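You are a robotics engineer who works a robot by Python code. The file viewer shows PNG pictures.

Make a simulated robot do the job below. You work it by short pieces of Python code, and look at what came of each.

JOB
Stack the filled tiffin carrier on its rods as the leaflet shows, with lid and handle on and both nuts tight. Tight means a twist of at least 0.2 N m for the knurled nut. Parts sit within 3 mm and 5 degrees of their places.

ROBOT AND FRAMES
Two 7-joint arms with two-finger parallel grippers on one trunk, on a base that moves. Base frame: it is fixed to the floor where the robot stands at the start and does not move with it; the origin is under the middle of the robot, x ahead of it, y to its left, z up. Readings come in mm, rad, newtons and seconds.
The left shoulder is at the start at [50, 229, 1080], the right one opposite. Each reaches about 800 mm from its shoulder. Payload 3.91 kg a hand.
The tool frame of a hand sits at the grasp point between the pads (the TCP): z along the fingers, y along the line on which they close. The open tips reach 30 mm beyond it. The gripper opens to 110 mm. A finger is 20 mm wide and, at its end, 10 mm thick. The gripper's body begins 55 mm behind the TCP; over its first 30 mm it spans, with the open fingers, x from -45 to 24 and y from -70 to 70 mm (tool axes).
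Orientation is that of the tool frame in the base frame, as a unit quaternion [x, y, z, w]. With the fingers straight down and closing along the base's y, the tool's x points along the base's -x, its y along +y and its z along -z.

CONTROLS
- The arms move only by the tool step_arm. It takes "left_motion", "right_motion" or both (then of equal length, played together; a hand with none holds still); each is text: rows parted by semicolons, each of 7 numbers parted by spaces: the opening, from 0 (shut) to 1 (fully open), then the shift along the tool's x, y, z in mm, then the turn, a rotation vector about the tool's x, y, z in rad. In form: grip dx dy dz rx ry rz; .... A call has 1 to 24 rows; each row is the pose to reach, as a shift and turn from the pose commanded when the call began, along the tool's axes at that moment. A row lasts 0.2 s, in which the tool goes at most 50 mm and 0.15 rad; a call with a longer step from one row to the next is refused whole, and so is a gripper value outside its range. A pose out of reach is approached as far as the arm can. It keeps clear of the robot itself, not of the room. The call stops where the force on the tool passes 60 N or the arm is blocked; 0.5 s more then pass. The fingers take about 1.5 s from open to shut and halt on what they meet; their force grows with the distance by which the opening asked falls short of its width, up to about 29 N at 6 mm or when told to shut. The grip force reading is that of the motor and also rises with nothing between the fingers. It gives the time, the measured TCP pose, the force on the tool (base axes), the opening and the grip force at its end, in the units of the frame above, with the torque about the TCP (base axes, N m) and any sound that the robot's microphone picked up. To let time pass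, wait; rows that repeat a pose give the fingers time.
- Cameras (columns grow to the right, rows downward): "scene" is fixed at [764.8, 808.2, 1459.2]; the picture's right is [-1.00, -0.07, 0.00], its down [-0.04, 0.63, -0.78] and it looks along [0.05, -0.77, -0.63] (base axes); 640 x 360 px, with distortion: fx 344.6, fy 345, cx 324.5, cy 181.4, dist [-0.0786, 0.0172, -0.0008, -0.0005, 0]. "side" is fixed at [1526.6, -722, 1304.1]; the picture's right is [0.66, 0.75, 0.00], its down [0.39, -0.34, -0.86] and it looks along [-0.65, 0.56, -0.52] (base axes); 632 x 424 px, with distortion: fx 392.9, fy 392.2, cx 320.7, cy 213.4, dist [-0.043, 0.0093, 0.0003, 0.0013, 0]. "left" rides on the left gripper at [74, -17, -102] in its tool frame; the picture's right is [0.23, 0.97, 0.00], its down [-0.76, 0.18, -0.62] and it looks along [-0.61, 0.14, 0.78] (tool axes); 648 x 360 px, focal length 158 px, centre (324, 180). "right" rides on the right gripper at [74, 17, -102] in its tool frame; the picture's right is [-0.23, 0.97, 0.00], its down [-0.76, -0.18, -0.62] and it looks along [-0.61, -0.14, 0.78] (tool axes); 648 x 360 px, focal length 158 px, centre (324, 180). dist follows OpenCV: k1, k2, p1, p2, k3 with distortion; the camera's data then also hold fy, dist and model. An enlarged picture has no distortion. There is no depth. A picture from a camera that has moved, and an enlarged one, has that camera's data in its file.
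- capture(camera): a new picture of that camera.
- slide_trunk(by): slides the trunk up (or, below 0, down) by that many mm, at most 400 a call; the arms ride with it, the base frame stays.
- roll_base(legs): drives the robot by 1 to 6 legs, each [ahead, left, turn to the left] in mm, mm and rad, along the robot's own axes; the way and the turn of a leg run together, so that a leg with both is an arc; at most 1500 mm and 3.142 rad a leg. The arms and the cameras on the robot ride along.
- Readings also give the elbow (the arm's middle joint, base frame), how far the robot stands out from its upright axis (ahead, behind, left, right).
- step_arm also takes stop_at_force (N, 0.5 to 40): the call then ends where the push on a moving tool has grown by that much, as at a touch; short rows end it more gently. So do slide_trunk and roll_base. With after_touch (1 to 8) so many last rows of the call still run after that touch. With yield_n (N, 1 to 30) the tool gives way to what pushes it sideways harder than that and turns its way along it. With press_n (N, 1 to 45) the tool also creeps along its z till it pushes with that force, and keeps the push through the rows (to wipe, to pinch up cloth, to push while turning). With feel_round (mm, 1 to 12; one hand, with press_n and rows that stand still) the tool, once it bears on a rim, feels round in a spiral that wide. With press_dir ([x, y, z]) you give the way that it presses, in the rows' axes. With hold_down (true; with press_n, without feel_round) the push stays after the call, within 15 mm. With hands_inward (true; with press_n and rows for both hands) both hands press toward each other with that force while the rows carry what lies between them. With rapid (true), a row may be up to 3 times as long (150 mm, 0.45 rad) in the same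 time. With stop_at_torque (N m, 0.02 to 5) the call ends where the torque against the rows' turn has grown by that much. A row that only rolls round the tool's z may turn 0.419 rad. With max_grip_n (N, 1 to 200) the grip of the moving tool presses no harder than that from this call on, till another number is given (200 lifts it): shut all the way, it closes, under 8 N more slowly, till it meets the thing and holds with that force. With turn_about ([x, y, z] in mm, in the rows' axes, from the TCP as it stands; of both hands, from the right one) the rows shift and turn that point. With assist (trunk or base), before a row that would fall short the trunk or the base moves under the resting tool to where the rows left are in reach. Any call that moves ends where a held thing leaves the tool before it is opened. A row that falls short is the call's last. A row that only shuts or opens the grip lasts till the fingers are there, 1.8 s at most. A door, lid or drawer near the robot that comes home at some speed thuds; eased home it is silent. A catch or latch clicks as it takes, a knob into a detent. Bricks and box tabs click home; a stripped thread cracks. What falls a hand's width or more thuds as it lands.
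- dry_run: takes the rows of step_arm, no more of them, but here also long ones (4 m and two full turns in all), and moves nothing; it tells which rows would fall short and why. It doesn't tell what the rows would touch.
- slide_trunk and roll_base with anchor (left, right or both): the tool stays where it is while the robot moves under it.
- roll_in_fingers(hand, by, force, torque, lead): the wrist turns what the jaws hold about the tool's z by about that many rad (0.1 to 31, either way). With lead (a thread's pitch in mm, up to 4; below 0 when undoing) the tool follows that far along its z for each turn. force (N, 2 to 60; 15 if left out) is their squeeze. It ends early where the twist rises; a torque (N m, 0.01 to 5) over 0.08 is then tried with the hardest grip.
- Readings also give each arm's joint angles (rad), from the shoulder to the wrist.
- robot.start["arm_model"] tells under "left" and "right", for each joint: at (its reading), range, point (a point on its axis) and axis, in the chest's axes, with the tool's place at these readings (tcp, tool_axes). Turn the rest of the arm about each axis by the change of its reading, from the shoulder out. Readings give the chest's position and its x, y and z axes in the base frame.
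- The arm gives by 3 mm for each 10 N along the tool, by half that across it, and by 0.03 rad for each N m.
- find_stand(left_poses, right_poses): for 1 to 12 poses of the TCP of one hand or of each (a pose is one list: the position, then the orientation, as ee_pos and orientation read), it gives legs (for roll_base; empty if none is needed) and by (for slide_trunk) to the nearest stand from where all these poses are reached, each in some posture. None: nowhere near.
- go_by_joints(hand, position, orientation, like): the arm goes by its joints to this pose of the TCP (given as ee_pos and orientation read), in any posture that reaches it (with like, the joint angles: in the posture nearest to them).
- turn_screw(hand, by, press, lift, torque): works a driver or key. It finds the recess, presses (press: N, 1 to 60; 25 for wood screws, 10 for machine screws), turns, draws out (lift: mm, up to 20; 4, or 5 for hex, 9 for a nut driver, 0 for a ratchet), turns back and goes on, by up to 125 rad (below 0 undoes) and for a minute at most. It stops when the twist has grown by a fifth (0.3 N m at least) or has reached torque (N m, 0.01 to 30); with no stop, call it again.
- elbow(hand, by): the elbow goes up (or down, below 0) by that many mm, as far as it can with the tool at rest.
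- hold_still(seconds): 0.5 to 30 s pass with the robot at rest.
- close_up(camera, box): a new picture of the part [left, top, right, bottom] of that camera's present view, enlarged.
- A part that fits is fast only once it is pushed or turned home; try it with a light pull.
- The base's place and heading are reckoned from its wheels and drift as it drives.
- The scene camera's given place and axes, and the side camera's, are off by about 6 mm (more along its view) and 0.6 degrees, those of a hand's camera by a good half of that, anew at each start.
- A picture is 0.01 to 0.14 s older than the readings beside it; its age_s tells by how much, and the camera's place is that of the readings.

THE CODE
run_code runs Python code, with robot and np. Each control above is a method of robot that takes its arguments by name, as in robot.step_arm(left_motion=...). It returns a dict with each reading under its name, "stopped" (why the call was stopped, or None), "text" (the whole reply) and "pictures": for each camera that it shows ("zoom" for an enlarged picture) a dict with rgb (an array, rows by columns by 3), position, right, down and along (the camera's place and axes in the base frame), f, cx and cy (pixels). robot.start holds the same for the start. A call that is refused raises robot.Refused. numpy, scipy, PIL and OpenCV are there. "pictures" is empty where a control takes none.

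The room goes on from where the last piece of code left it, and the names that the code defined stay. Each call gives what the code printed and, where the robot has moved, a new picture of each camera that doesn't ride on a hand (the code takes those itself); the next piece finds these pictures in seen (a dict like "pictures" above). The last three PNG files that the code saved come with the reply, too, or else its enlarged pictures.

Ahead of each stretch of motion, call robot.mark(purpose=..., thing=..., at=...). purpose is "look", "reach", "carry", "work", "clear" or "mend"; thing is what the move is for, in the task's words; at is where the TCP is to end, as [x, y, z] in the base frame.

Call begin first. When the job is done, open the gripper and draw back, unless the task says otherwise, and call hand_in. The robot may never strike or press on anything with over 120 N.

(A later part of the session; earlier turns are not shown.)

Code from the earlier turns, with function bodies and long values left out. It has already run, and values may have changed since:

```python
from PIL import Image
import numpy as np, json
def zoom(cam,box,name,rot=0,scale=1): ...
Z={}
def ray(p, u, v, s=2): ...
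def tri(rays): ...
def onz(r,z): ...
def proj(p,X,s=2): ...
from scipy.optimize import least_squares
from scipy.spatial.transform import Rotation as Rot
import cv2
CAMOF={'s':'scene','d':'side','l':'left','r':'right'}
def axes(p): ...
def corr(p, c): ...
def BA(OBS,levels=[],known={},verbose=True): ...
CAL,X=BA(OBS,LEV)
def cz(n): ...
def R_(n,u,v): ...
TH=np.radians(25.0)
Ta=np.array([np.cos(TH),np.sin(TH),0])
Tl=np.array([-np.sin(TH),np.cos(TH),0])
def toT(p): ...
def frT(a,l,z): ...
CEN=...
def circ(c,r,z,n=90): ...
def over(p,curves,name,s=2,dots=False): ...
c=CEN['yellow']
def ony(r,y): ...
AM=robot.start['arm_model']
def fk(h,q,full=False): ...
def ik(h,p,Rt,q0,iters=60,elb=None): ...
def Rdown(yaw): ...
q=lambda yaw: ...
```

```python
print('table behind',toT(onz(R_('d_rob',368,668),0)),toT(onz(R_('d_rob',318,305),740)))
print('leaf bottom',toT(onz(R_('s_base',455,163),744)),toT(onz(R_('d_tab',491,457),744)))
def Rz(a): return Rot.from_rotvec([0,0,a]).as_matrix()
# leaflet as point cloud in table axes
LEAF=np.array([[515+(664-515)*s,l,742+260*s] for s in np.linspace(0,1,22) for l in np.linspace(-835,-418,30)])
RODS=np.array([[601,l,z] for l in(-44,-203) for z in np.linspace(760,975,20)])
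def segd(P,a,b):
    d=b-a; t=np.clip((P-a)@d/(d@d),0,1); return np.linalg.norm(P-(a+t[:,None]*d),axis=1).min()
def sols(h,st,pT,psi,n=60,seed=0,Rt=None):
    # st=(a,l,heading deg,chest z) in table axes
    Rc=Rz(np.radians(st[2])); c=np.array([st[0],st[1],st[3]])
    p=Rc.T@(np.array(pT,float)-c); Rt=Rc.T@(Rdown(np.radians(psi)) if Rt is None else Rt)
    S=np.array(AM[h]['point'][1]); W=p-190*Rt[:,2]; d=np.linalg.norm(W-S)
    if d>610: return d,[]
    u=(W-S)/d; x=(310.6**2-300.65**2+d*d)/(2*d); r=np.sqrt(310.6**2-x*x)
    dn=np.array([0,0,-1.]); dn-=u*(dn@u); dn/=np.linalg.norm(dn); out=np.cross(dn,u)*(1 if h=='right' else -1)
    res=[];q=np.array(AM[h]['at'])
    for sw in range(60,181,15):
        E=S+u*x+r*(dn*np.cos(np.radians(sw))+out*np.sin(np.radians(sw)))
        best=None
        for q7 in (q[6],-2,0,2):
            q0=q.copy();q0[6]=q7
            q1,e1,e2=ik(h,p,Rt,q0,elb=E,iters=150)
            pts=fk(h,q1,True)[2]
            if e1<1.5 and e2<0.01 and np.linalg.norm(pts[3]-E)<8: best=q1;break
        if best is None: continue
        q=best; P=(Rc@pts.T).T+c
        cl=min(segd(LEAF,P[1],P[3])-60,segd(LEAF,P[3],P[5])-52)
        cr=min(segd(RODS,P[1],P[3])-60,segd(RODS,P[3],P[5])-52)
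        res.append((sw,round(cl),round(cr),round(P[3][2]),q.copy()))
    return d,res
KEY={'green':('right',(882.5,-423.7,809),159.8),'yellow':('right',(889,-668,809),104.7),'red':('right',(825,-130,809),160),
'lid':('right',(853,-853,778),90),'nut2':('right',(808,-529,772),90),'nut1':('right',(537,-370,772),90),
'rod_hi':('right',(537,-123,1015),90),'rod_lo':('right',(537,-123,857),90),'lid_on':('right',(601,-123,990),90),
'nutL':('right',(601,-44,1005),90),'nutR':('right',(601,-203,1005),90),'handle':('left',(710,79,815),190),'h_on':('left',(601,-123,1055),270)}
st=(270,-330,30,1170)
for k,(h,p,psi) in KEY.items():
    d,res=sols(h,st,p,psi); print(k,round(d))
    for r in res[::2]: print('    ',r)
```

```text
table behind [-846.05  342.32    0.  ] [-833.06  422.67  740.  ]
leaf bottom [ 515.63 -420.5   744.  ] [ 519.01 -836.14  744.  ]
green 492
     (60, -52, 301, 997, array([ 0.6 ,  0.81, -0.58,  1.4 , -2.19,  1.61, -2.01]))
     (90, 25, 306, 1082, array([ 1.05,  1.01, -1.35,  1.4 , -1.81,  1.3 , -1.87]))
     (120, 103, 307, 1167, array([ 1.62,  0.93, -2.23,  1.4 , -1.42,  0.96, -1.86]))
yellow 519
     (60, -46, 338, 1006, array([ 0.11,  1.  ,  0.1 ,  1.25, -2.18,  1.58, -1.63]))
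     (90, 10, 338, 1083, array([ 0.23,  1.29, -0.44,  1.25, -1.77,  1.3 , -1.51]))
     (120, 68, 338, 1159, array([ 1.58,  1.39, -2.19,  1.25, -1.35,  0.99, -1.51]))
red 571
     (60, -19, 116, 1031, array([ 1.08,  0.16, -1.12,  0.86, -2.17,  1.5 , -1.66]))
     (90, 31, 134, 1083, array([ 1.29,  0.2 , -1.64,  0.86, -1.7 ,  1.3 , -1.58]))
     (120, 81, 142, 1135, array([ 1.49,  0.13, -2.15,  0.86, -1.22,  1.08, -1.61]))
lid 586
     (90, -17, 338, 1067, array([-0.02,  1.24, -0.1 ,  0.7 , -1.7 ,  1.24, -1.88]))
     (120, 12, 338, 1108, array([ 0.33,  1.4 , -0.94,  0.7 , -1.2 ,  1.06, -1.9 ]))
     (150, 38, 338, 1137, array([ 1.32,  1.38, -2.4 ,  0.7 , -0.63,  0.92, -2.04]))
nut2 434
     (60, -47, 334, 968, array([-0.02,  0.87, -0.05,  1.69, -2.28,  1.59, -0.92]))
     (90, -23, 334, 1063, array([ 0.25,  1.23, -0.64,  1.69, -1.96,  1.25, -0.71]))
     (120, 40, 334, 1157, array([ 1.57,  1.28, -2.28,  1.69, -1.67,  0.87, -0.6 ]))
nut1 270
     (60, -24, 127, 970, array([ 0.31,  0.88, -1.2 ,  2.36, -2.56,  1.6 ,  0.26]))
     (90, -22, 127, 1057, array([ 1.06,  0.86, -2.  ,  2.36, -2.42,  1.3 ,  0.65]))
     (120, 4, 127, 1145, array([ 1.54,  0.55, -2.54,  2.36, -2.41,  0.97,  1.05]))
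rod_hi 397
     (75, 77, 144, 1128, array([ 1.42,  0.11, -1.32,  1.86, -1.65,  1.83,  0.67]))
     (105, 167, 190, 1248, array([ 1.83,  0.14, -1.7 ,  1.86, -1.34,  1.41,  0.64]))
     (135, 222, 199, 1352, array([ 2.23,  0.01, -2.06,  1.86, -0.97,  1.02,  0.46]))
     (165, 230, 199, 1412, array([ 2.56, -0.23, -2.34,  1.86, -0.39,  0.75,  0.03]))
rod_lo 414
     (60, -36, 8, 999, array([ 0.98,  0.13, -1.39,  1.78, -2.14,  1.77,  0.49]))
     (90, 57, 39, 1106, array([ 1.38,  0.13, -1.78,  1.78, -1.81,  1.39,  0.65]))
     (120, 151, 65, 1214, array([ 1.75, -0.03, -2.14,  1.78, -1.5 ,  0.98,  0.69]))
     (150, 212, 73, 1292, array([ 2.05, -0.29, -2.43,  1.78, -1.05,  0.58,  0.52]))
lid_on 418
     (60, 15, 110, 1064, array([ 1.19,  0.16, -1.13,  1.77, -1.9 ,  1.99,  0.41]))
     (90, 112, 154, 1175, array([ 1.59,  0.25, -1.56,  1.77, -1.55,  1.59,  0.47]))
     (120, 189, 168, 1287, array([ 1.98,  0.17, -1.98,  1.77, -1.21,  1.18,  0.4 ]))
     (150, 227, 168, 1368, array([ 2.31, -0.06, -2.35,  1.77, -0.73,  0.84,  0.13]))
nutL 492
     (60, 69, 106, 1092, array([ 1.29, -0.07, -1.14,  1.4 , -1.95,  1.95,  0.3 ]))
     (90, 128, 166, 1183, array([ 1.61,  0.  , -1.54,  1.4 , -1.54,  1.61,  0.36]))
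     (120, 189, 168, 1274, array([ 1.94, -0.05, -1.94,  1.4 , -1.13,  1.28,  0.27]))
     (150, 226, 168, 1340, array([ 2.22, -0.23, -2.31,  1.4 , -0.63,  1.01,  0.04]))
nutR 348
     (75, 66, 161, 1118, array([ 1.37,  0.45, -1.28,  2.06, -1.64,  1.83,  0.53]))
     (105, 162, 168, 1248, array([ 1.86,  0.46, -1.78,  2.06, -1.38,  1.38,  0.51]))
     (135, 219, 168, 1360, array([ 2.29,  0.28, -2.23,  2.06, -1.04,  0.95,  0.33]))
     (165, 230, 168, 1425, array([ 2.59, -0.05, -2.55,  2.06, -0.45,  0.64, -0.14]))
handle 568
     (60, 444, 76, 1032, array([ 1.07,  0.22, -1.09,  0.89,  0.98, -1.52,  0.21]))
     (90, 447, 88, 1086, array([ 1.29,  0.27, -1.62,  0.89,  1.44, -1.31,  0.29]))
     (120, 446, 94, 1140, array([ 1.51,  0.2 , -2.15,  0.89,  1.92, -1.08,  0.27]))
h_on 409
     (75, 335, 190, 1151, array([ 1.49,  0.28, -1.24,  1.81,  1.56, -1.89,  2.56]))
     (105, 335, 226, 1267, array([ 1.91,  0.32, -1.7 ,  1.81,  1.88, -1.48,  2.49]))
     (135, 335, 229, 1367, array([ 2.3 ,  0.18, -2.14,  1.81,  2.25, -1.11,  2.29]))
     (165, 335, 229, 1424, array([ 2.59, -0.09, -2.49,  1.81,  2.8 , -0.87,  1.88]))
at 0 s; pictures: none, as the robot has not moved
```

```python
for st in [(280,-340,28,1230),(280,-340,28,1270),(280,-420,20,1250),(290,-330,20,1230)]:
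    print(st)
    for k,(h,p,psi) in KEY.items():
        d,res=sols(h,st,p,psi); print('  ',k,round(d),[(r[0],r[1],r[2],round(float(r[4][1]),2)) for r in res if r[0] in(75,90,105,120)])
```

```text
(280, -340, 28, 1230)
   green 515 [(75, 13, 305, 0.81), (90, 54, 306, 0.86), (105, 91, 307, 0.86), (120, 114, 307, 0.81)]
   yellow 534 [(75, 5, 380, 1.04), (90, 32, 380, 1.17), (105, 59, 380, 1.25), (120, 83, 380, 1.26)]
   red 599 [(75, 49, 117, -0.01), (90, 64, 122, -0.01), (105, 79, 126, -0.03), (120, 94, 129, -0.06)]
   lid 598 [(75, -4, 380, 1.05), (90, 6, 380, 1.12), (105, 16, 380, 1.18), (120, 26, 380, 1.22)]
   nut2 462 [(75, -35, 334, 0.96), (90, -3, 334, 1.1), (105, 27, 334, 1.18), (120, 50, 334, 1.14)]
   nut1 324 [(75, -11, 127, 0.78), (90, -5, 127, 0.71), (105, 2, 127, 0.57), (120, 11, 127, 0.39)]
   rod_hi 410 [(75, 106, 160, 0.05), (90, 158, 182, 0.06), (105, 204, 196, 0.03), (120, 239, 199, -0.03)]
   rod_lo 449 [(75, 31, 35, 0.06), (90, 84, 48, 0.02), (105, 135, 59, -0.05), (120, 179, 68, -0.15)]
   lid_on 433 [(75, 94, 146, 0.15), (90, 146, 161, 0.16), (105, 191, 167, 0.12), (120, 226, 168, 0.05)]
   nutL 505 [(75, 124, 157, -0.09), (90, 161, 168, -0.09), (105, 196, 168, -0.11), (120, 226, 168, -0.16)]
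   nutR 360 [(75, 98, 165, 0.38), (90, 154, 168, 0.4), (105, 196, 168, 0.36), (120, 224, 168, 0.27)]
   handle 576 [(75, 444, 83, 0.29), (90, 445, 89, 0.3), (105, 446, 93, 0.28), (120, 445, 95, 0.23)]
   h_on 385 [(75, 335, 201, 0.39), (90, 335, 220, 0.42), (105, 335, 229, 0.4), (120, 335, 229, 0.33)]
(280, -340, 28, 1270)
   green 535 [(75, 37, 303, 0.74), (90, 71, 306, 0.8), (105, 97, 306, 0.8), (120, 117, 306, 0.75)]
   yellow 552 [(75, 24, 400, 0.98), (90, 46, 403, 1.08), (105, 69, 404, 1.16), (120, 89, 404, 1.18)]
   red 616 []
   lid 617 []
   nut2 486 [(75, -21, 334, 0.9), (90, 6, 334, 1.02), (105, 32, 334, 1.09), (120, 52, 334, 1.07)]
   nut1 358 [(75, 10, 127, 0.74), (90, 7, 127, 0.67), (105, 10, 127, 0.54), (120, 16, 127, 0.37)]
   rod_hi 415 [(75, 124, 169, 0.06), (90, 180, 188, 0.06), (105, 228, 198, 0.02), (120, 265, 199, -0.06)]
   rod_lo 466 [(75, 53, 42, 0.04), (90, 102, 53, -0.0), (105, 153, 62, -0.08), (120, 194, 69, -0.19)]
   lid_on 440 [(75, 113, 152, 0.15), (90, 167, 164, 0.15), (105, 214, 168, 0.1), (120, 251, 168, 0.02)]
   nutL 510 [(75, 143, 168, -0.09), (90, 183, 168, -0.09), (105, 220, 168, -0.13), (120, 251, 168, -0.18)]
   nutR 366 [(75, 117, 167, 0.39), (90, 170, 168, 0.39), (105, 206, 168, 0.34), (120, 230, 168, 0.24)]
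   handle 592 [(75, 439, 81, 0.2), (90, 440, 85, 0.21), (105, 441, 89, 0.19), (120, 440, 91, 0.16)]
   h_on 385 [(75, 335, 209, 0.4), (90, 335, 224, 0.42), (105, 335, 229, 0.39), (120, 335, 229, 0.31)]
(280, -420, 20, 1250)
   green 573 [(75, 36, 304, 0.37), (90, 63, 305, 0.38), (105, 82, 306, 0.36), (120, 97, 306, 0.32)]
   yellow 547 [(75, 18, 470, 0.84), (90, 44, 473, 0.9), (105, 69, 474, 0.92), (120, 91, 474, 0.88)]
   red 691 []
   lid 579 [(75, -9, 475, 0.94), (90, 5, 475, 1.02), (105, 21, 475, 1.07), (120, 35, 475, 1.09)]
   nut2 503 [(75, -17, 334, 0.72), (90, 13, 334, 0.76), (105, 38, 334, 0.75), (120, 55, 334, 0.68)]
   nut1 402 [(75, -1, 127, 0.38), (90, 9, 127, 0.29), (105, 19, 127, 0.17), (120, 30, 127, 0.02)]
   rod_hi 514 [(75, 127, 174, -0.33), (90, 167, 187, -0.33), (105, 210, 196, -0.36)]
   rod_lo 551 [(75, 74, 50, -0.37), (90, 99, 56, -0.4)]
   lid_on 537 [(75, 117, 152, -0.28), (90, 154, 161, -0.29), (105, 191, 166, -0.31), (120, 223, 168, -0.36)]
   nutL 609 []
   nutR 462 [(75, 109, 167, -0.02), (90, 160, 168, -0.01), (105, 193, 168, -0.05), (120, 217, 168, -0.11)]
   handle 587 [(75, 425, 68, 0.48), (90, 429, 75, 0.5), (105, 430, 80, 0.5), (120, 430, 84, 0.47)]
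   h_on 358 [(75, 335, 207, 0.78), (90, 335, 224, 0.82), (105, 335, 229, 0.78), (120, 335, 229, 0.67)]
(290, -330, 20, 1230)
   green 532 [(75, 15, 303, 0.65), (90, 52, 305, 0.69), (105, 84, 306, 0.67), (120, 106, 306, 0.62)]
   yellow 545 [(75, 7, 392, 0.97), (90, 32, 393, 1.05), (105, 57, 393, 1.09), (120, 79, 393, 1.07)]
   red 616 []
   lid 605 [(75, 0, 392, 0.97), (90, 7, 393, 1.02), (105, 15, 393, 1.05), (120, 22, 393, 1.06)]
   nut2 475 [(75, -35, 334, 0.9), (90, -4, 334, 0.99), (105, 25, 334, 1.02), (120, 47, 334, 0.96)]
   nut1 334 [(75, -8, 127, 0.68), (90, 1, 127, 0.59), (105, 8, 127, 0.46), (120, 17, 127, 0.28)]
   rod_hi 424 [(75, 103, 161, -0.08), (90, 157, 182, -0.08), (105, 205, 196, -0.1), (120, 243, 199, -0.16)]
   rod_lo 461 [(75, 29, 37, -0.07), (90, 80, 48, -0.12), (105, 132, 59, -0.19), (120, 177, 67, -0.28)]
   lid_on 448 [(75, 92, 146, 0.01), (90, 145, 160, 0.01), (105, 191, 167, -0.02), (120, 229, 168, -0.09)]
   nutL 520 [(75, 126, 156, -0.25), (90, 162, 168, -0.25), (105, 197, 168, -0.27), (120, 228, 168, -0.31)]
   nutR 376 [(75, 95, 165, 0.24), (90, 153, 168, 0.25), (105, 194, 168, 0.22), (120, 222, 168, 0.14)]
   handle 534 [(75, 447, 95, 0.56), (90, 447, 101, 0.58), (105, 447, 105, 0.56), (120, 447, 107, 0.5)]
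   h_on 344 [(75, 335, 196, 0.56), (90, 335, 219, 0.59), (105, 335, 229, 0.57), (120, 335, 229, 0.48)]
at 0 s; pictures: none, as the robot has not moved
```

```python
S=dict(robot.start)
def upd(r,show=True):
    global S
    for k,v in r.items():
        if k!='pictures': S[k]=v
    if show:
        print('t',r.get('t'),'stopped',r.get('stopped'))
    return r
def pose(h): return np.array(S[h+'_ee_pos'],float),Rot.from_quat(S[h+'_orientation']).as_matrix()
robot.mark(purpose='reach',thing='green tin',at=list(frT(882.5,-423.7,809)))
r=upd(robot.slide_trunk(by=150)); print(r['text'])
Z['s_rob2']=zoom('scene',[420,120,640,360],'z1.png',scale=2)
Z['d_rob2']=zoom('side',[90,0,400,260],'z2.png',scale=2)
```

```text
t 2.5 stopped None
t: 2.5
left_ee_pos: [521.9, 297.3, 1197.5]
left_orientation: [-0.001, 1.0, -0.001, 0.0]
left_contact_force: [-0.3, 0.6, 0.5]
left_wrist_torque: [-0.03, 0.01, -0.04]
left_gripper_width: 110.0
left_gripper_force: 0.0
left_joint angles: [1.67, 0.77, -1.206, 1.347, 1.545, -2.011, 0.586]
left_elbow: [286.1, 432.8, 1261.6]
right_ee_pos: [398.6, -118.6, 1162.1]
right_orientation: [0.001, 1.0, 0.0, 0.001]
right_contact_force: [0.1, -0.1, 0.1]
right_wrist_torque: [0.02, 0.0, -0.01]
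right_gripper_width: 109.8
right_gripper_force: 0.1
right_joint angles: [1.663, 0.611, -1.279, 1.904, -1.379, 1.871, -1.808]
right_elbow: [313.5, -390.4, 1259.1]
trunk travel left (down, up): [-450.0, 53.0]
robot x, y, heading: [1.2, -1.4, 0.0]
stands out: [569.0, 295.0, 500.0, 456.0]
chest position: [-1.0, 0.4, 1230.0]
chest axes: [[1.0, 0.0, -0.0003], [0.0, 1.0, 0.0], [0.0003, 0.0, 1.0]]
at 2 s; pictures: scene, side, z1.png, z2.png
```

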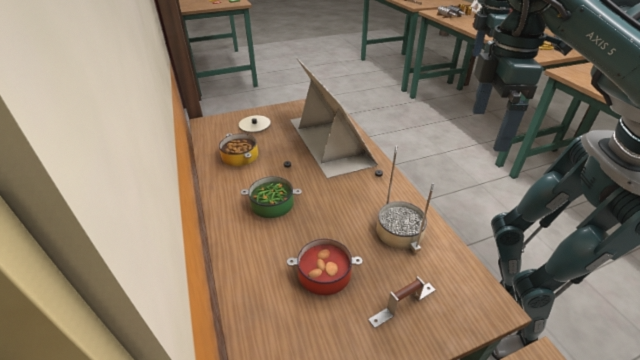

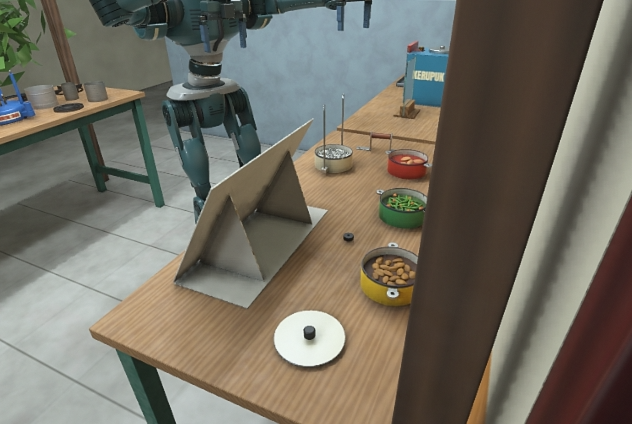

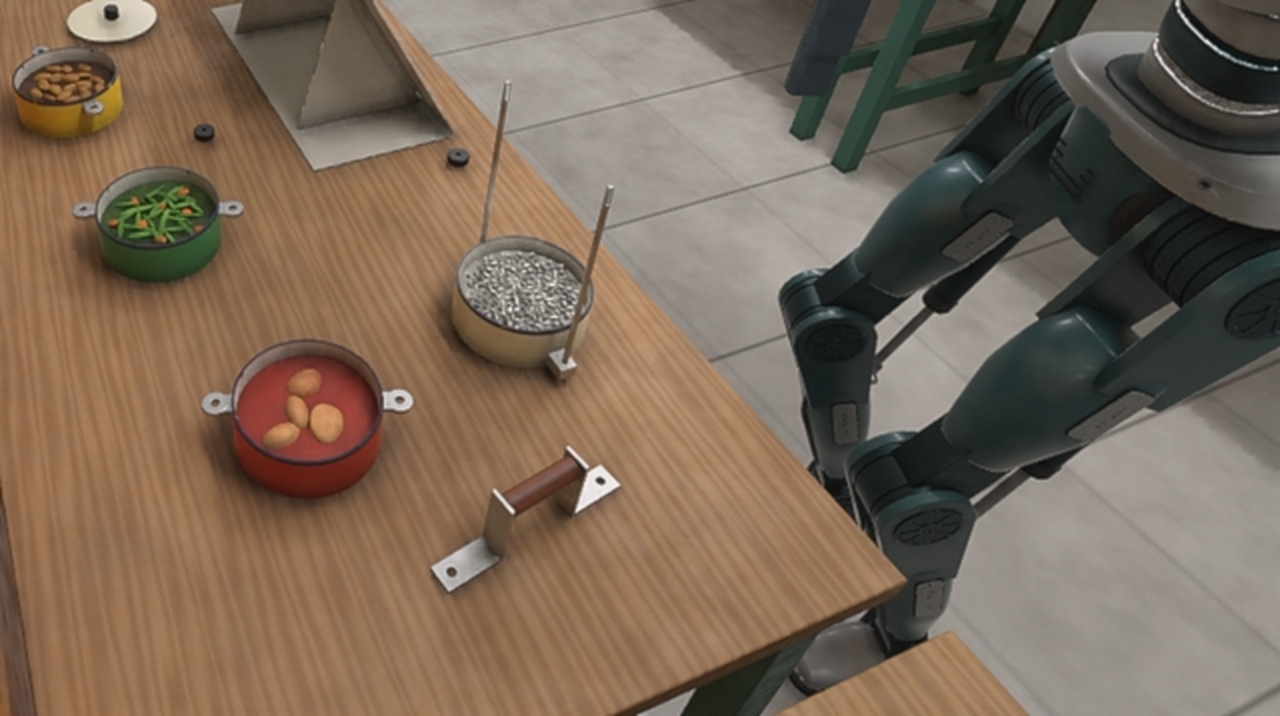

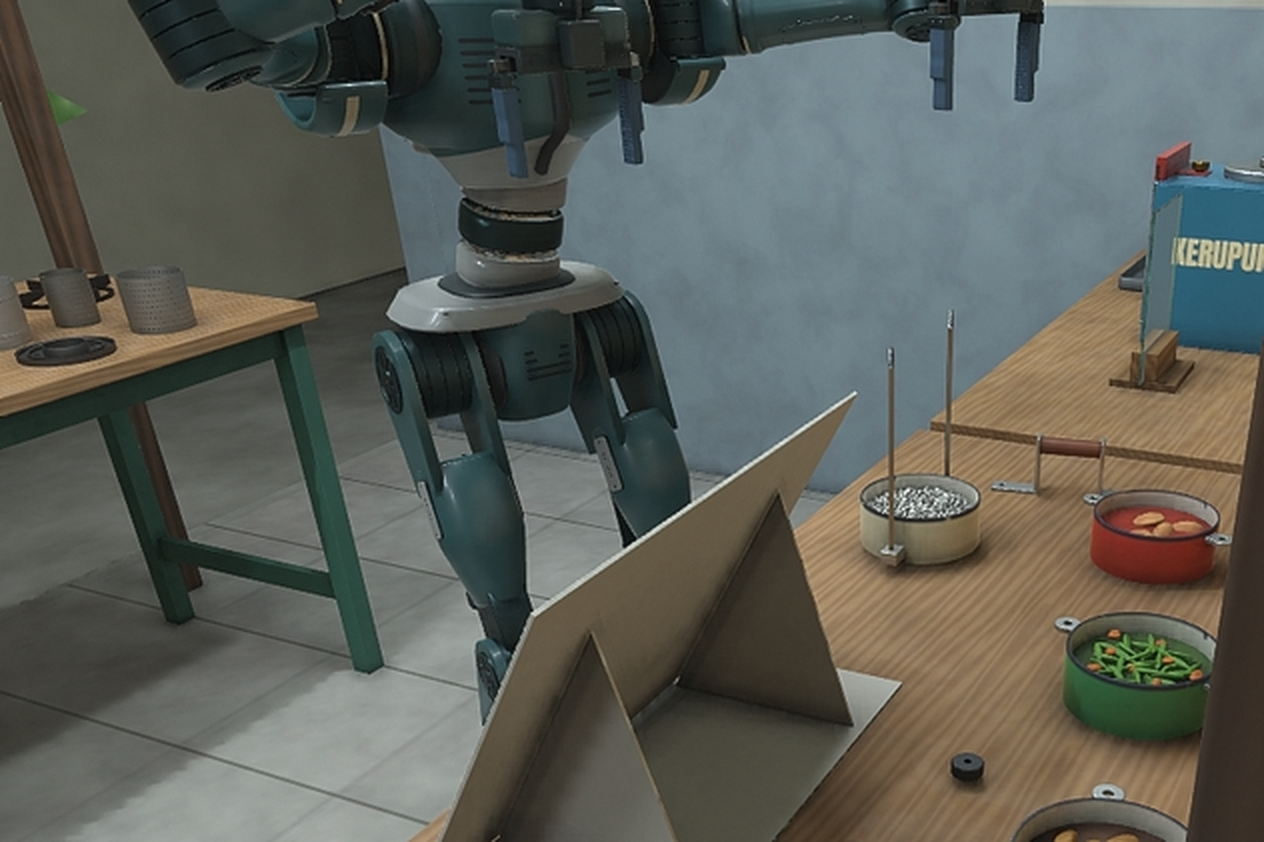

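```python
def ldist(r,c):
    o,d=r; n=np.array([d[1],-d[0]]); n/=np.linalg.norm(n); s=(c-o[:2])@d[:2]/(d[:2]@d[:2])
    return (o[:2]-c)@n, o[2]+s*d[2]
for rows in [((443,545),(525,545),(616,505),(691,500)),((432,500),(516,490),(603,455),(680,450)),((467,595),(527,595),(622,535),(691,500))]:
    rr=[R_('d_rob2',*p) for p in rows]
    f=lambda x:[ldist(rr[0],np.array([x[0],-x[1]]))[0]+x[2],ldist(rr[1],np.array([x[0],-x[1]]))[0]-x[2],ldist(rr[2],np.array([x[0],x[1]]))[0]+x[2],ldist(rr[3],np.array([x[0],x[1]]))[0]-x[2]]
    s=least_squares(f,[0,120,60]); x=s.x
    print(x,s.fun,'z',ldist(rr[1],np.array([x[0],-x[1]]))[1],'extent at 28deg',x[0]*.883+x[1]*.469+x[2])
for p in [(905,190),(870,232),(850,255),(780,295)]: print(ony(R_('s_rob2',*p),-130))
```

```text
[ 45.19 130.05  52.32] [ 1.16 -1.2  -1.16  1.2 ] z 624.7063443800298 extent at 28deg 153.2070364698569
[ 33.08 126.29  53.31] [ 0.56 -0.58 -0.56  0.58] z 697.9770348594243 extent at 28deg 141.75057007341505
[ 52.19 127.86  44.94] [ 6.57 -6.83 -6.66  6.75] z 554.0684447843639 extent at 28deg 150.9901584378448
[  97.21 -130.    709.91]
[ 113.15 -130.    639.68]
[ 123.43 -130.    598.78]
[ 187.68 -130.    520.04]
at 2 s; pictures: none, as the robot has not moved
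```

```python
def leg_to(aT,lT,hdeg):
    x,y,h=S['robot x, y, heading']
    tgt=frT(aT,lT,0); dth=TH+np.radians(hdeg)-h
    d=Rz(-h)@(tgt-np.array([x,y,0]))
    k=1 if abs(dth)<1e-6 else (dth/2)/np.sin(dth/2)
    v=Rz(-dth/2)@d*k
    return [float(v[0]),float(v[1]),float(dth)]
L=leg_to(272,-338,28); print(L)
r=upd(robot.roll_base(legs=[L])); print(r['text'])
x,y,h=S['robot x, y, heading']; print(toT(np.array([x,y,0])),np.degrees(h-TH))
def cap(c,name=None,rot=180):
    p=robot.capture(camera=c)['pictures'][c]
    if name: Image.fromarray(p['rgb']).resize((p['rgb'].shape[1]*2,p['rgb'].shape[0]*2),Image.LANCZOS).rotate(rot).save(name)
    return p
Z['r_1']=cap('right','z1.png',0); Z['l_1']=cap('left','z2.png',0)
```

```text
[272.2116030574663, -355.7650485511846, 0.9250245035569946]
t 10.2 stopped stopped in leg 1: the robot was blocked (the scanner: something stands in the base's way); the commanded pose is now the measured one
t: 10.2
left_ee_pos: [476.4, 395.2, 1197.7]
left_orientation: [-0.397, 0.918, 0.001, -0.001]
left_contact_force: [-0.3, -0.6, -0.5]
left_wrist_torque: [0.02, -0.01, 0.04]
left_gripper_width: 110.0
left_gripper_force: 0.0
left_joint angles: [1.67, 0.768, -1.206, 1.347, 1.545, -2.011, 0.586]
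left_elbow: [217.1, 314.3, 1260.1]
right_ee_pos: [696.0, 23.8, 1163.8]
right_orientation: [-0.397, 0.918, 0.001, 0.001]
right_contact_force: [0.5, 0.1, 1.3]
right_wrist_torque: [0.0, -0.02, -0.02]
right_gripper_width: 109.8
right_gripper_force: 0.1
right_joint angles: [1.665, 0.611, -1.278, 1.904, -1.377, 1.871, -1.808]
right_elbow: [835.2, -226.1, 1260.3]
trunk travel left (down, up): [-450.0, 53.0]
robot x, y, heading: [337.4, -184.4, 0.814]
stands out: [569.0, 295.0, 500.0, 456.0]
chest position: [336.2, -187.3, 1230.3]
chest axes: [[0.6851, 0.7285, 0.0], [-0.7285, 0.6851, 0.0], [0.0, 0.0, 1.0]]
stops so far: 1
stopped in leg 1: the robot was blocked (the scanner: something stands in the base's way); the commanded pose is now the measured one
[ 227.86 -309.71    0.  ] 21.63876452364901
at 10 s; pictures: scene, side, z1.png, z2.png
```

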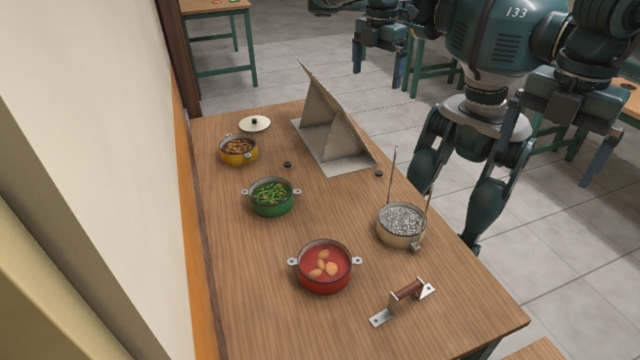

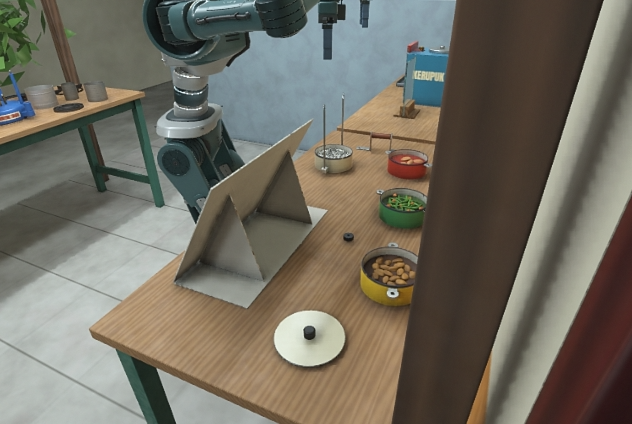

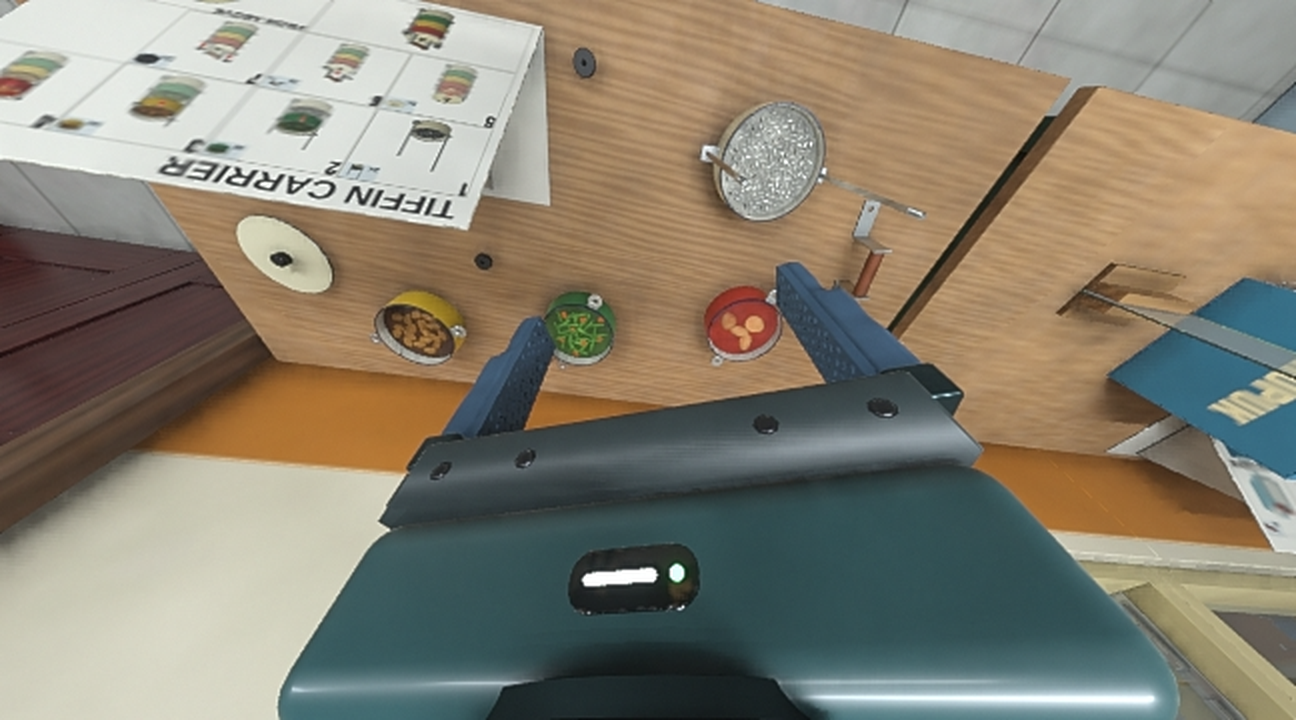

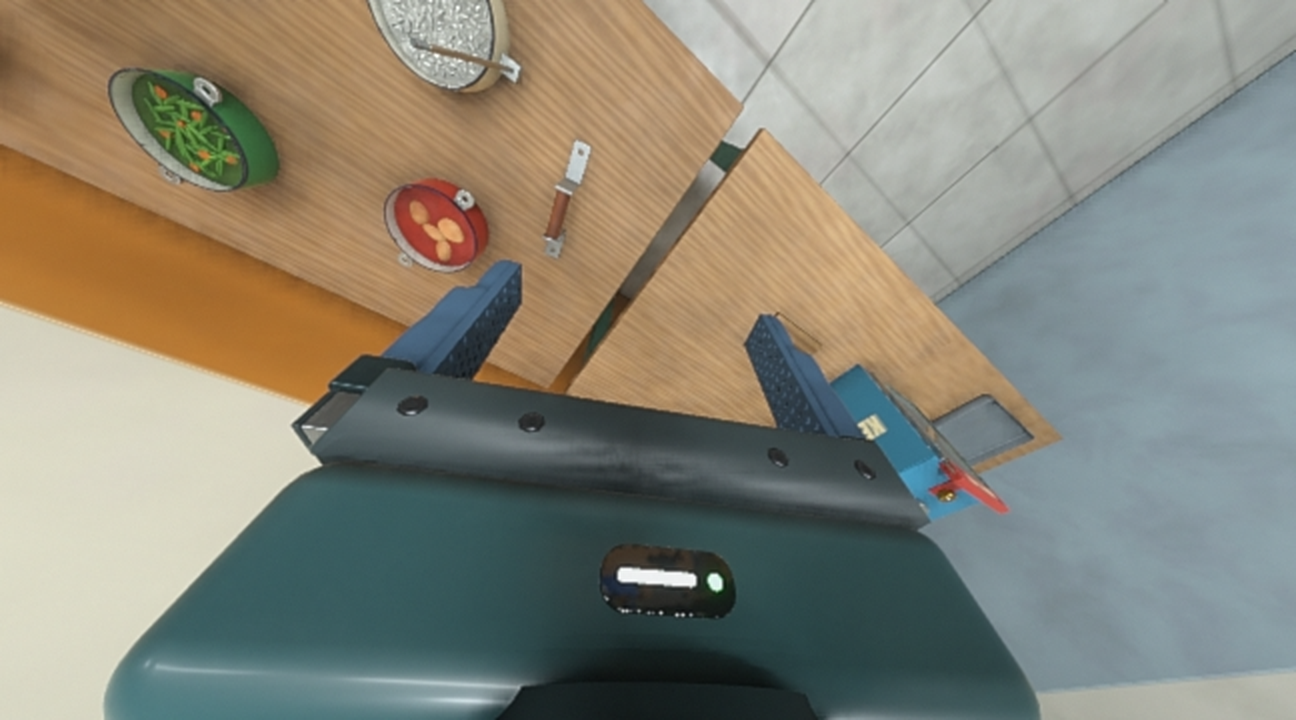

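```python
Z['r_leaf']=zoom('right',[0,0,280,120],'z1.png',rot=180,scale=2)
Z['d_leg']=zoom('side',[110,40,330,260],'z2.png',scale=2)
Z['s_leg']=zoom('scene',[370,60,600,280],'z3.png',scale=2)
def stand_of(r):
    x,y,h=S['robot x, y, heading']; p=np.array([x,y,0.])
    for L in (r.get('legs') or []):
        dth=L[2]; k=1 if abs(dth)<1e-6 else np.sin(dth/2)/(dth/2)
        p=p+Rz(h+dth/2)@np.array([L[0],L[1],0])*k; h+=dth
    return toT(p)[:2],round(np.degrees(h-TH),1),r.get('by')
for a,l in [(889,-668),(950,-400),(1000,-400),(1050,-400),(1100,-400),(1200,-400),(1300,-400)]:
    r=robot.find_stand(right_poses=[list(frT(a,l,809))+q(TH+np.radians(104.7))])
    print(a,l,r['text'].replace('\n',' '),stand_of(r))
```

```text
889 -668 legs: [[0.0, -75.0, 0.0], [0.0, 0.0, 0.262]] by: -300.0 (array([ 255.51, -379.43]), np.float64(36.7), -300.0)
950 -400 legs: [[0.0, -75.0, 0.0], [0.0, 0.0, 1.047]] by: -200.0 (array([ 255.51, -379.43]), np.float64(81.6), -200.0)
1000 -400 legs: [[0.0, -75.0, 0.0], [0.0, 0.0, 1.047]] by: -200.0 (array([ 255.51, -379.43]), np.float64(81.6), -200.0)
1050 -400 legs: [[0.0, -75.0, 0.0], [0.0, 0.0, 1.047]] by: -200.0 (array([ 255.51, -379.43]), np.float64(81.6), -200.0)
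1100 -400 legs: None by: None (array([ 227.86, -309.71]), np.float64(21.6), None)
1200 -400 legs: None by: None (array([ 227.86, -309.71]), np.float64(21.6), None)
1300 -400 legs: None by: None (array([ 227.86, -309.71]), np.float64(21.6), None)
at 10 s; pictures: scene, side, z1.png, z2.png, z3.png
```

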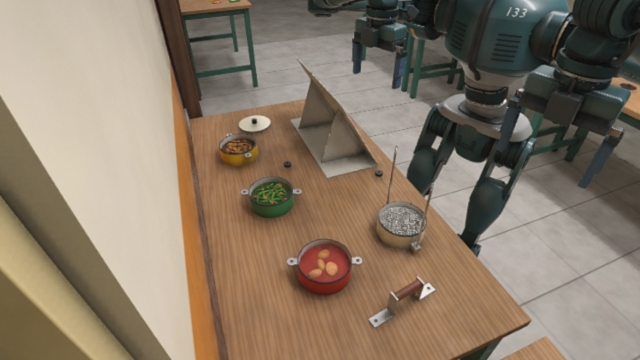

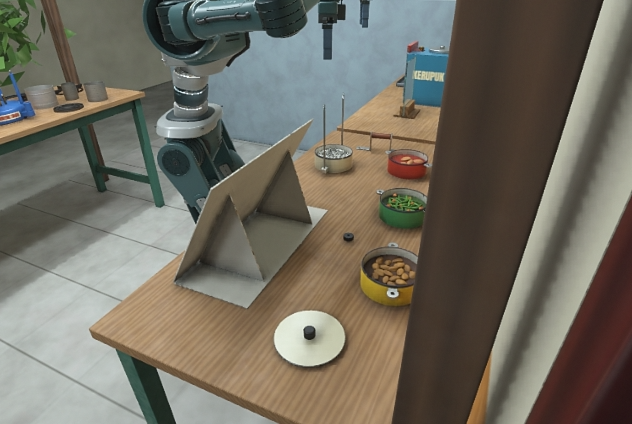

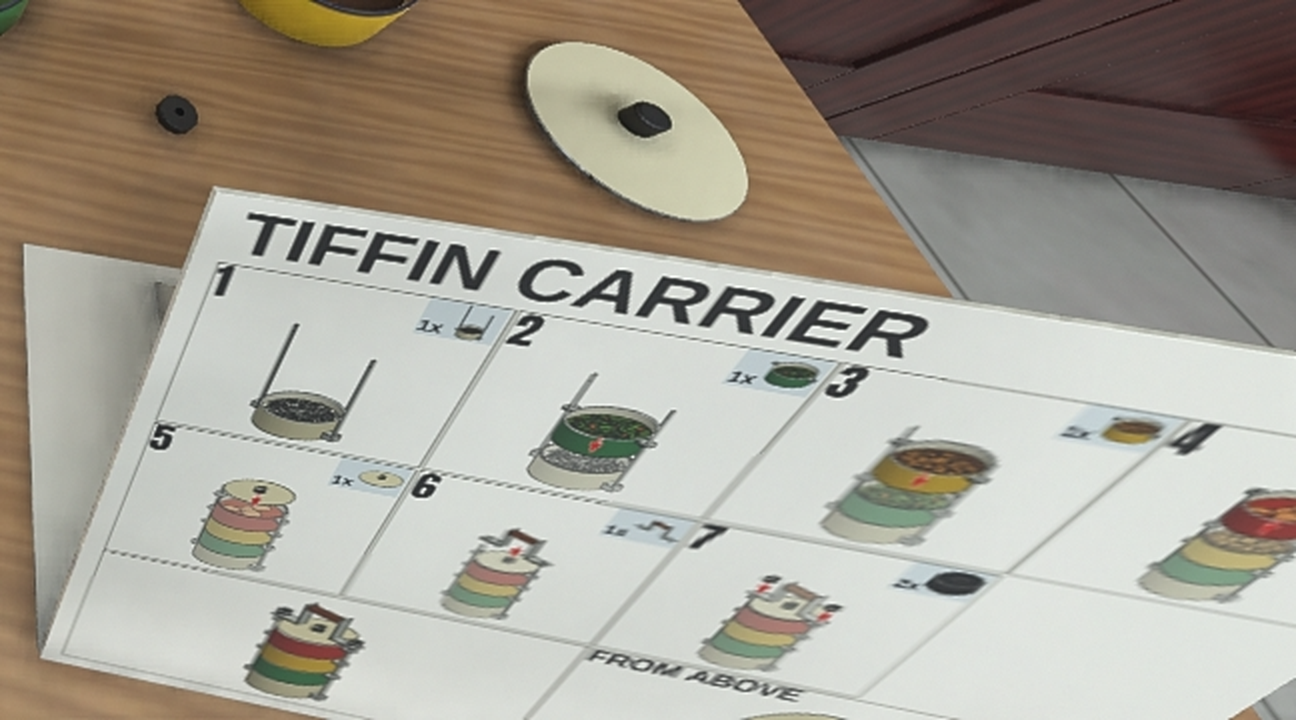

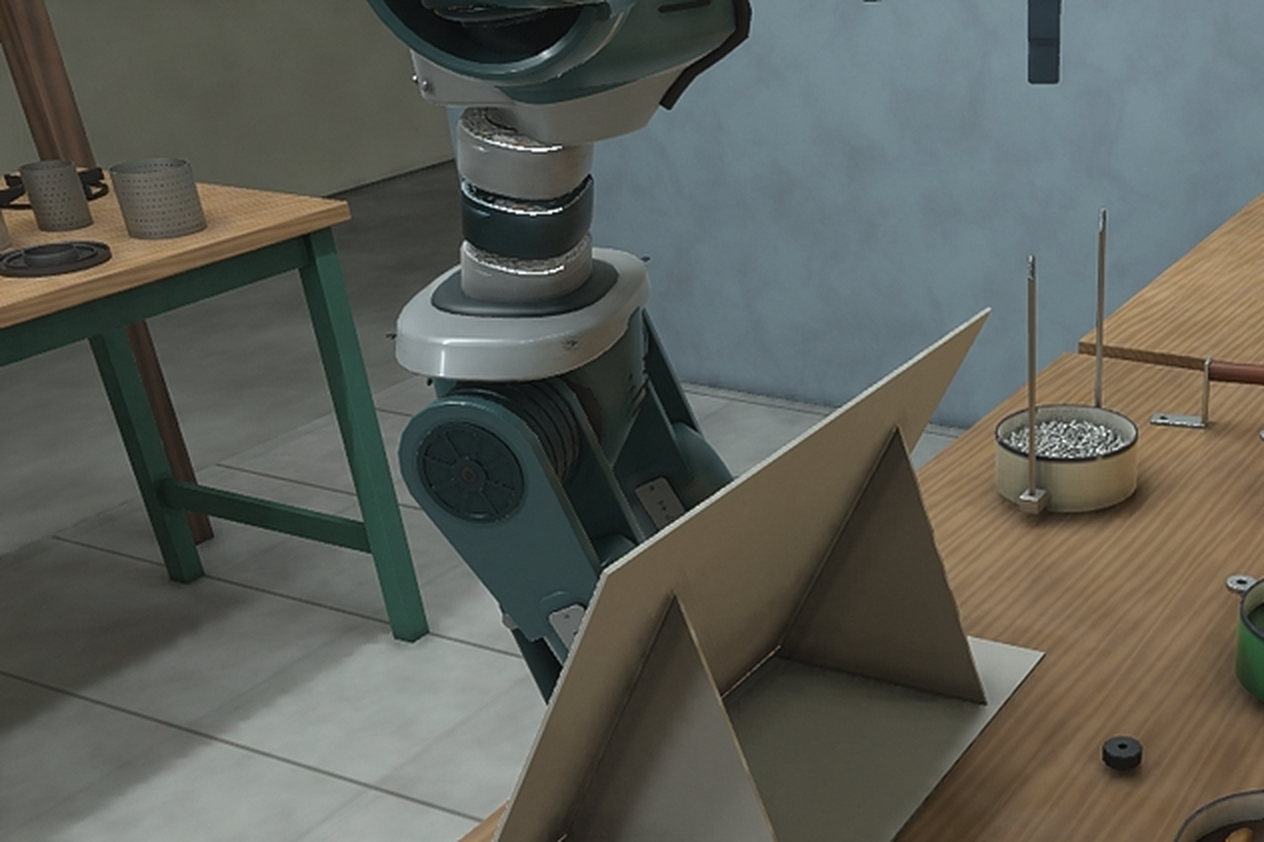

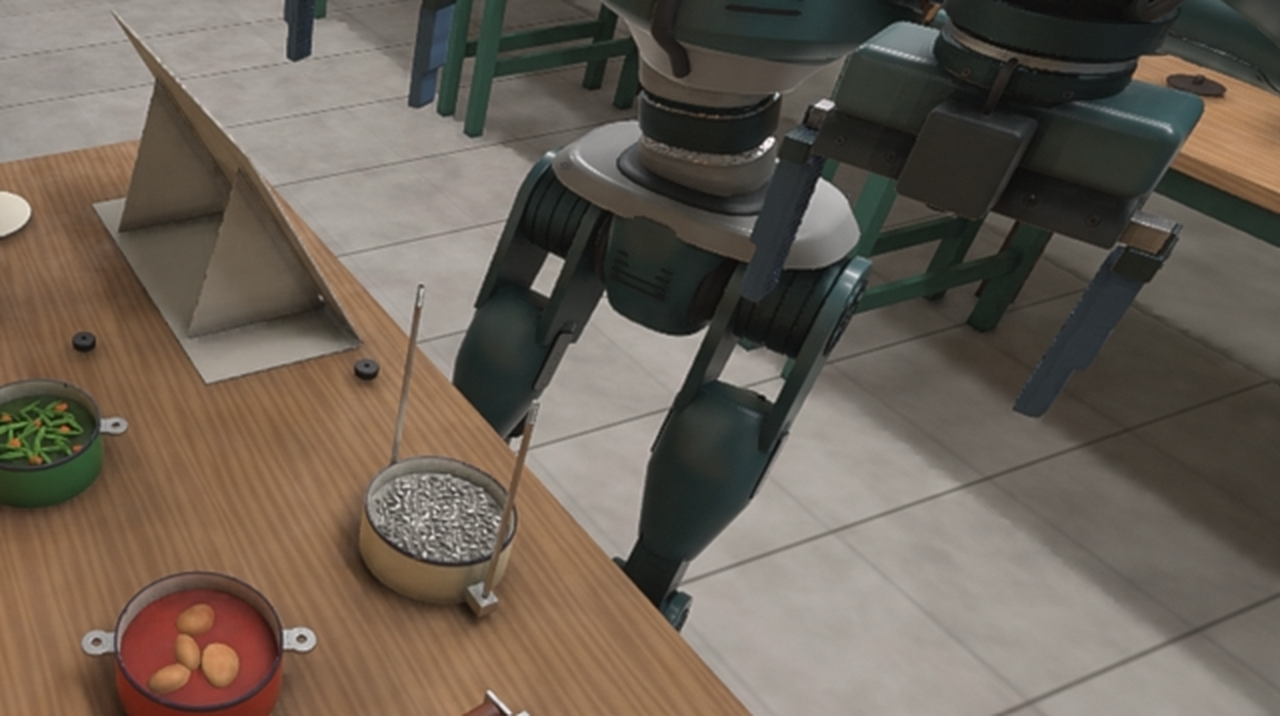

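```python
Z['r_a']=zoom('right',[260,10,480,125],'z1.png',scale=2)
Z['r_b']=zoom('right',[115,100,255,190],'z2.png',scale=2)
Z['r_c']=zoom('right',[270,120,410,195],'z3.png',scale=2)
for n in ['r_a','r_b','r_c']:
    print(n,{k:tuple(np.round(proj(cz(n),X[k])).tolist()) for k in X if 0<proj(cz(n),X[k])[0]<1296 and 0<proj(cz(n),X[k])[1]<720})
```

```text
r_a {'rodR_top': (670.0, 491.0), 'rodL_top': (1204.0, 588.0), 'h_near': (1041.0, 572.0), 'nut1': (190.0, 140.0), 'Lf_bl': (90.0, 565.0), 'blockL': (889.0, 472.0)}
r_b {'nut2': (1100.0, 249.0), 'yel_l': (1006.0, 528.0), 'yel_r': (674.0, 557.0), 'knob': (280.0, 246.0), 'Lf_tl': (1038.0, 107.0)}
r_c {'red_near': (1100.0, 265.0), 'red_far': (829.0, 572.0), 'green_near': (260.0, 293.0), 'green_far': (110.0, 591.0)}
at 10 s; pictures: z1.png, z2.png, z3.png
```

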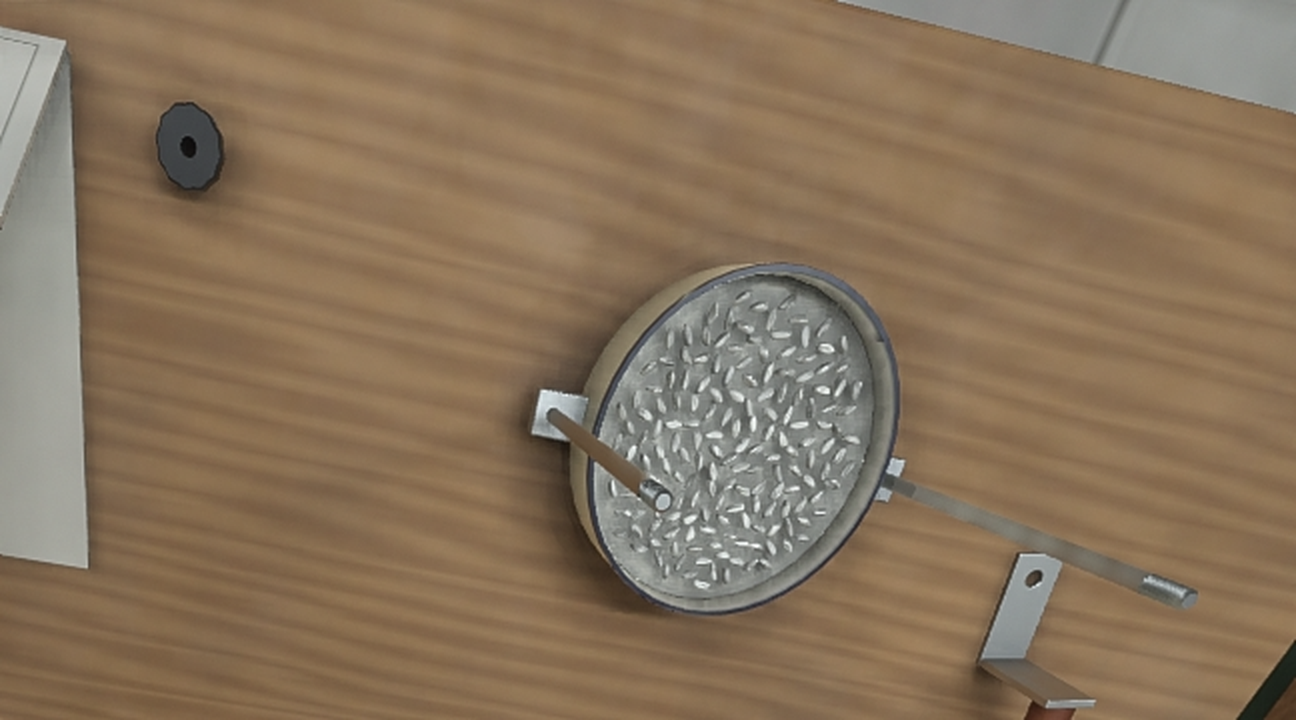

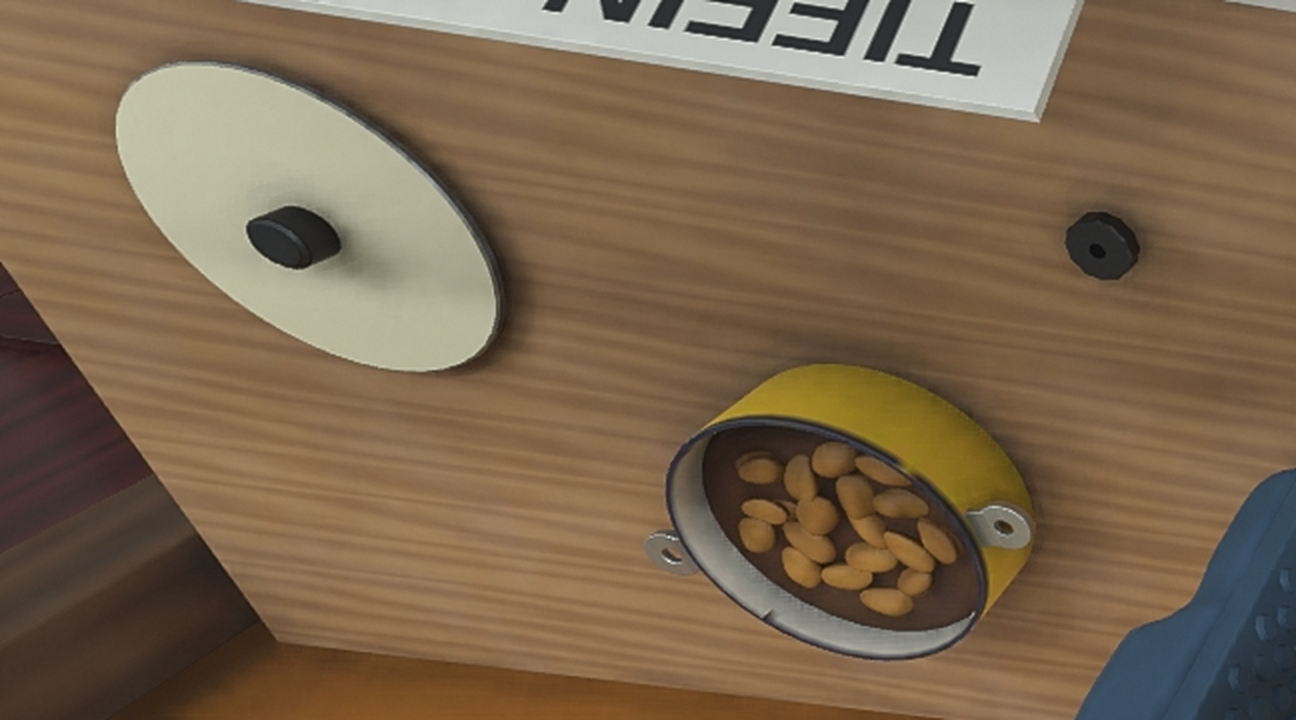

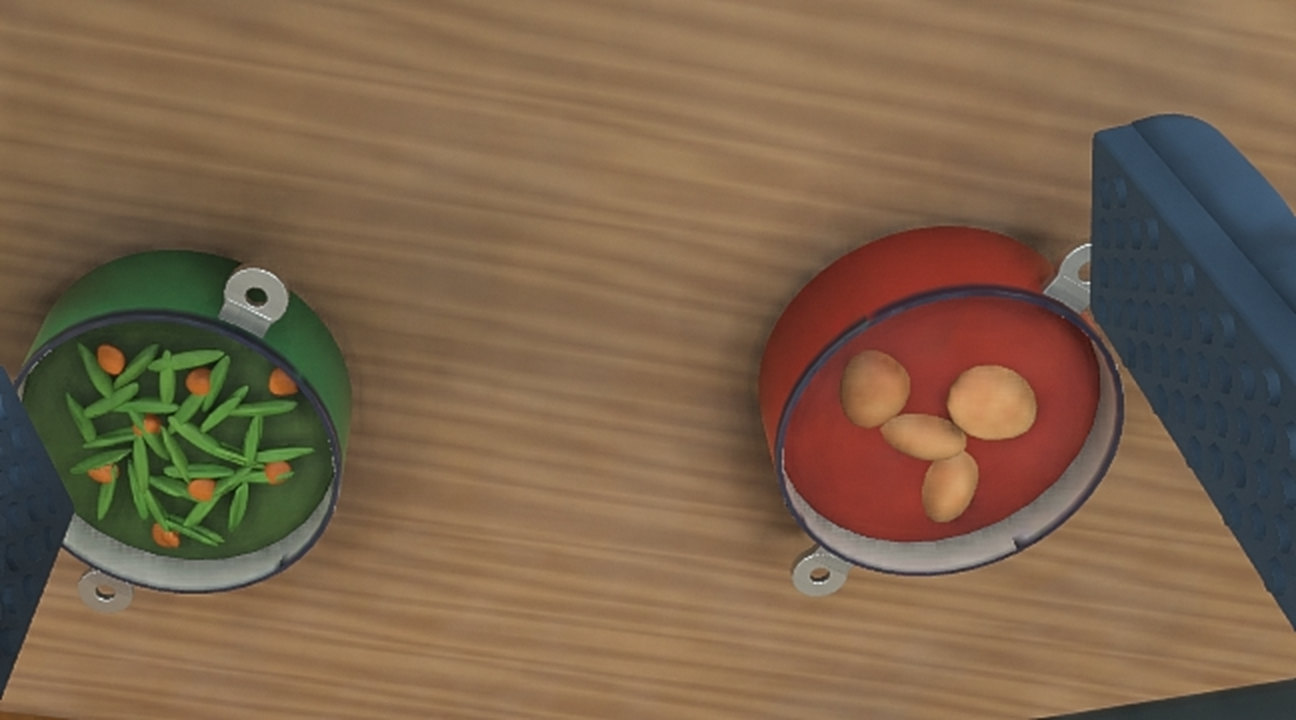

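```python
META={}   # picture -> (stand, shot, tool pos, tool R)
def reg(names,stand,shot,Sx=None):
    Sx=Sx or S
    for n in names:
        h=CAMOF[n[0]]
        META[n]=(stand,shot,np.array(Sx[h+'_ee_pos'],float),Rot.from_quat(Sx[h+'_orientation']).as_matrix())
reg(['l_base','l_red','l_lid'],0,'l0',robot.start); reg(['r_all','r_nut'],0,'r0',robot.start)
reg(['r_a','r_b','r_c','r_1'],1,'r1'); reg(['l_1'],1,'l1')
def toolcam(n,C=None):
    # the picture's camera in tool axes, from the nominal mount
    h=CAMOF[n[0]]; p=Z[n]; _,_,t,Rt=META[n]
    q=dict(p); q['position']=Rt.T@(p['position']-t)
    for k in('right','down','along'): q[k]=Rt.T@p[k]
    return q
for n in ['r_all','r_a','r_c','l_base','l_1']: print(n,toolcam(n)['position'],toolcam(n)['along'])
for n,pts in [('r_c',[(10,55,30),(-10,55,30)]),('r_1',[(10,55,30),(-10,55,30),(10,-55,30),(-10,-55,30)]),('l_red',[(10,-55,30),(-10,-55,30),(10,55,30),(-10,55,30)])]:
    for pt in pts: print(n,pt,proj(toolcam(n),pt),proj(corr(toolcam(n),CAL[CAMOF[n[0]]]),pt))
Z['r_f1']=zoom('right',[350,120,460,190],'z1.png',scale=2)
Z['r_f2']=zoom('right',[210,145,320,215],'z2.png',scale=2)
reg(['r_f1','r_f2'],1,'r1')
```

```text
r_all [  75.93   16.85 -101.65] [-0.61 -0.14  0.78]
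r_a [  73.86   16.48 -100.38] [-0.61 -0.14  0.78]
r_c [  73.86   16.48 -100.38] [-0.61 -0.14  0.78]
l_base [  73.84  -18.66 -102.76] [-0.61  0.14  0.78]
l_1 [  73.44  -16.91 -102.57] [-0.61  0.14  0.78]
r_c (10, 55, 30) [1063.63  144.19] [1110.26  123.36]
r_c (-10, 55, 30) [1062.29  330.53] [1104.79  315.44]
r_1 (10, 55, 30) [769.85 268.36] [779.93 263.86]
r_1 (-10, 55, 30) [769.57 308.63] [778.75 305.37]
r_1 (10, -55, 30) [532.59 318.59] [537.37 314.48]
r_1 (-10, -55, 30) [549.96 351.28] [554.52 348.09]
l_red (10, -55, 30) [326.88 260.66] [299.84 260.39]
l_red (-10, -55, 30) [326.37 380.04] [302.05 381.71]
l_red (10, 55, 30) [1026.89  408.28] [1013.38  407.26]
l_red (-10, 55, 30) [974.96 505.57] [962.24 506.2 ]
at 10 s; pictures: z1.png, z2.png
```

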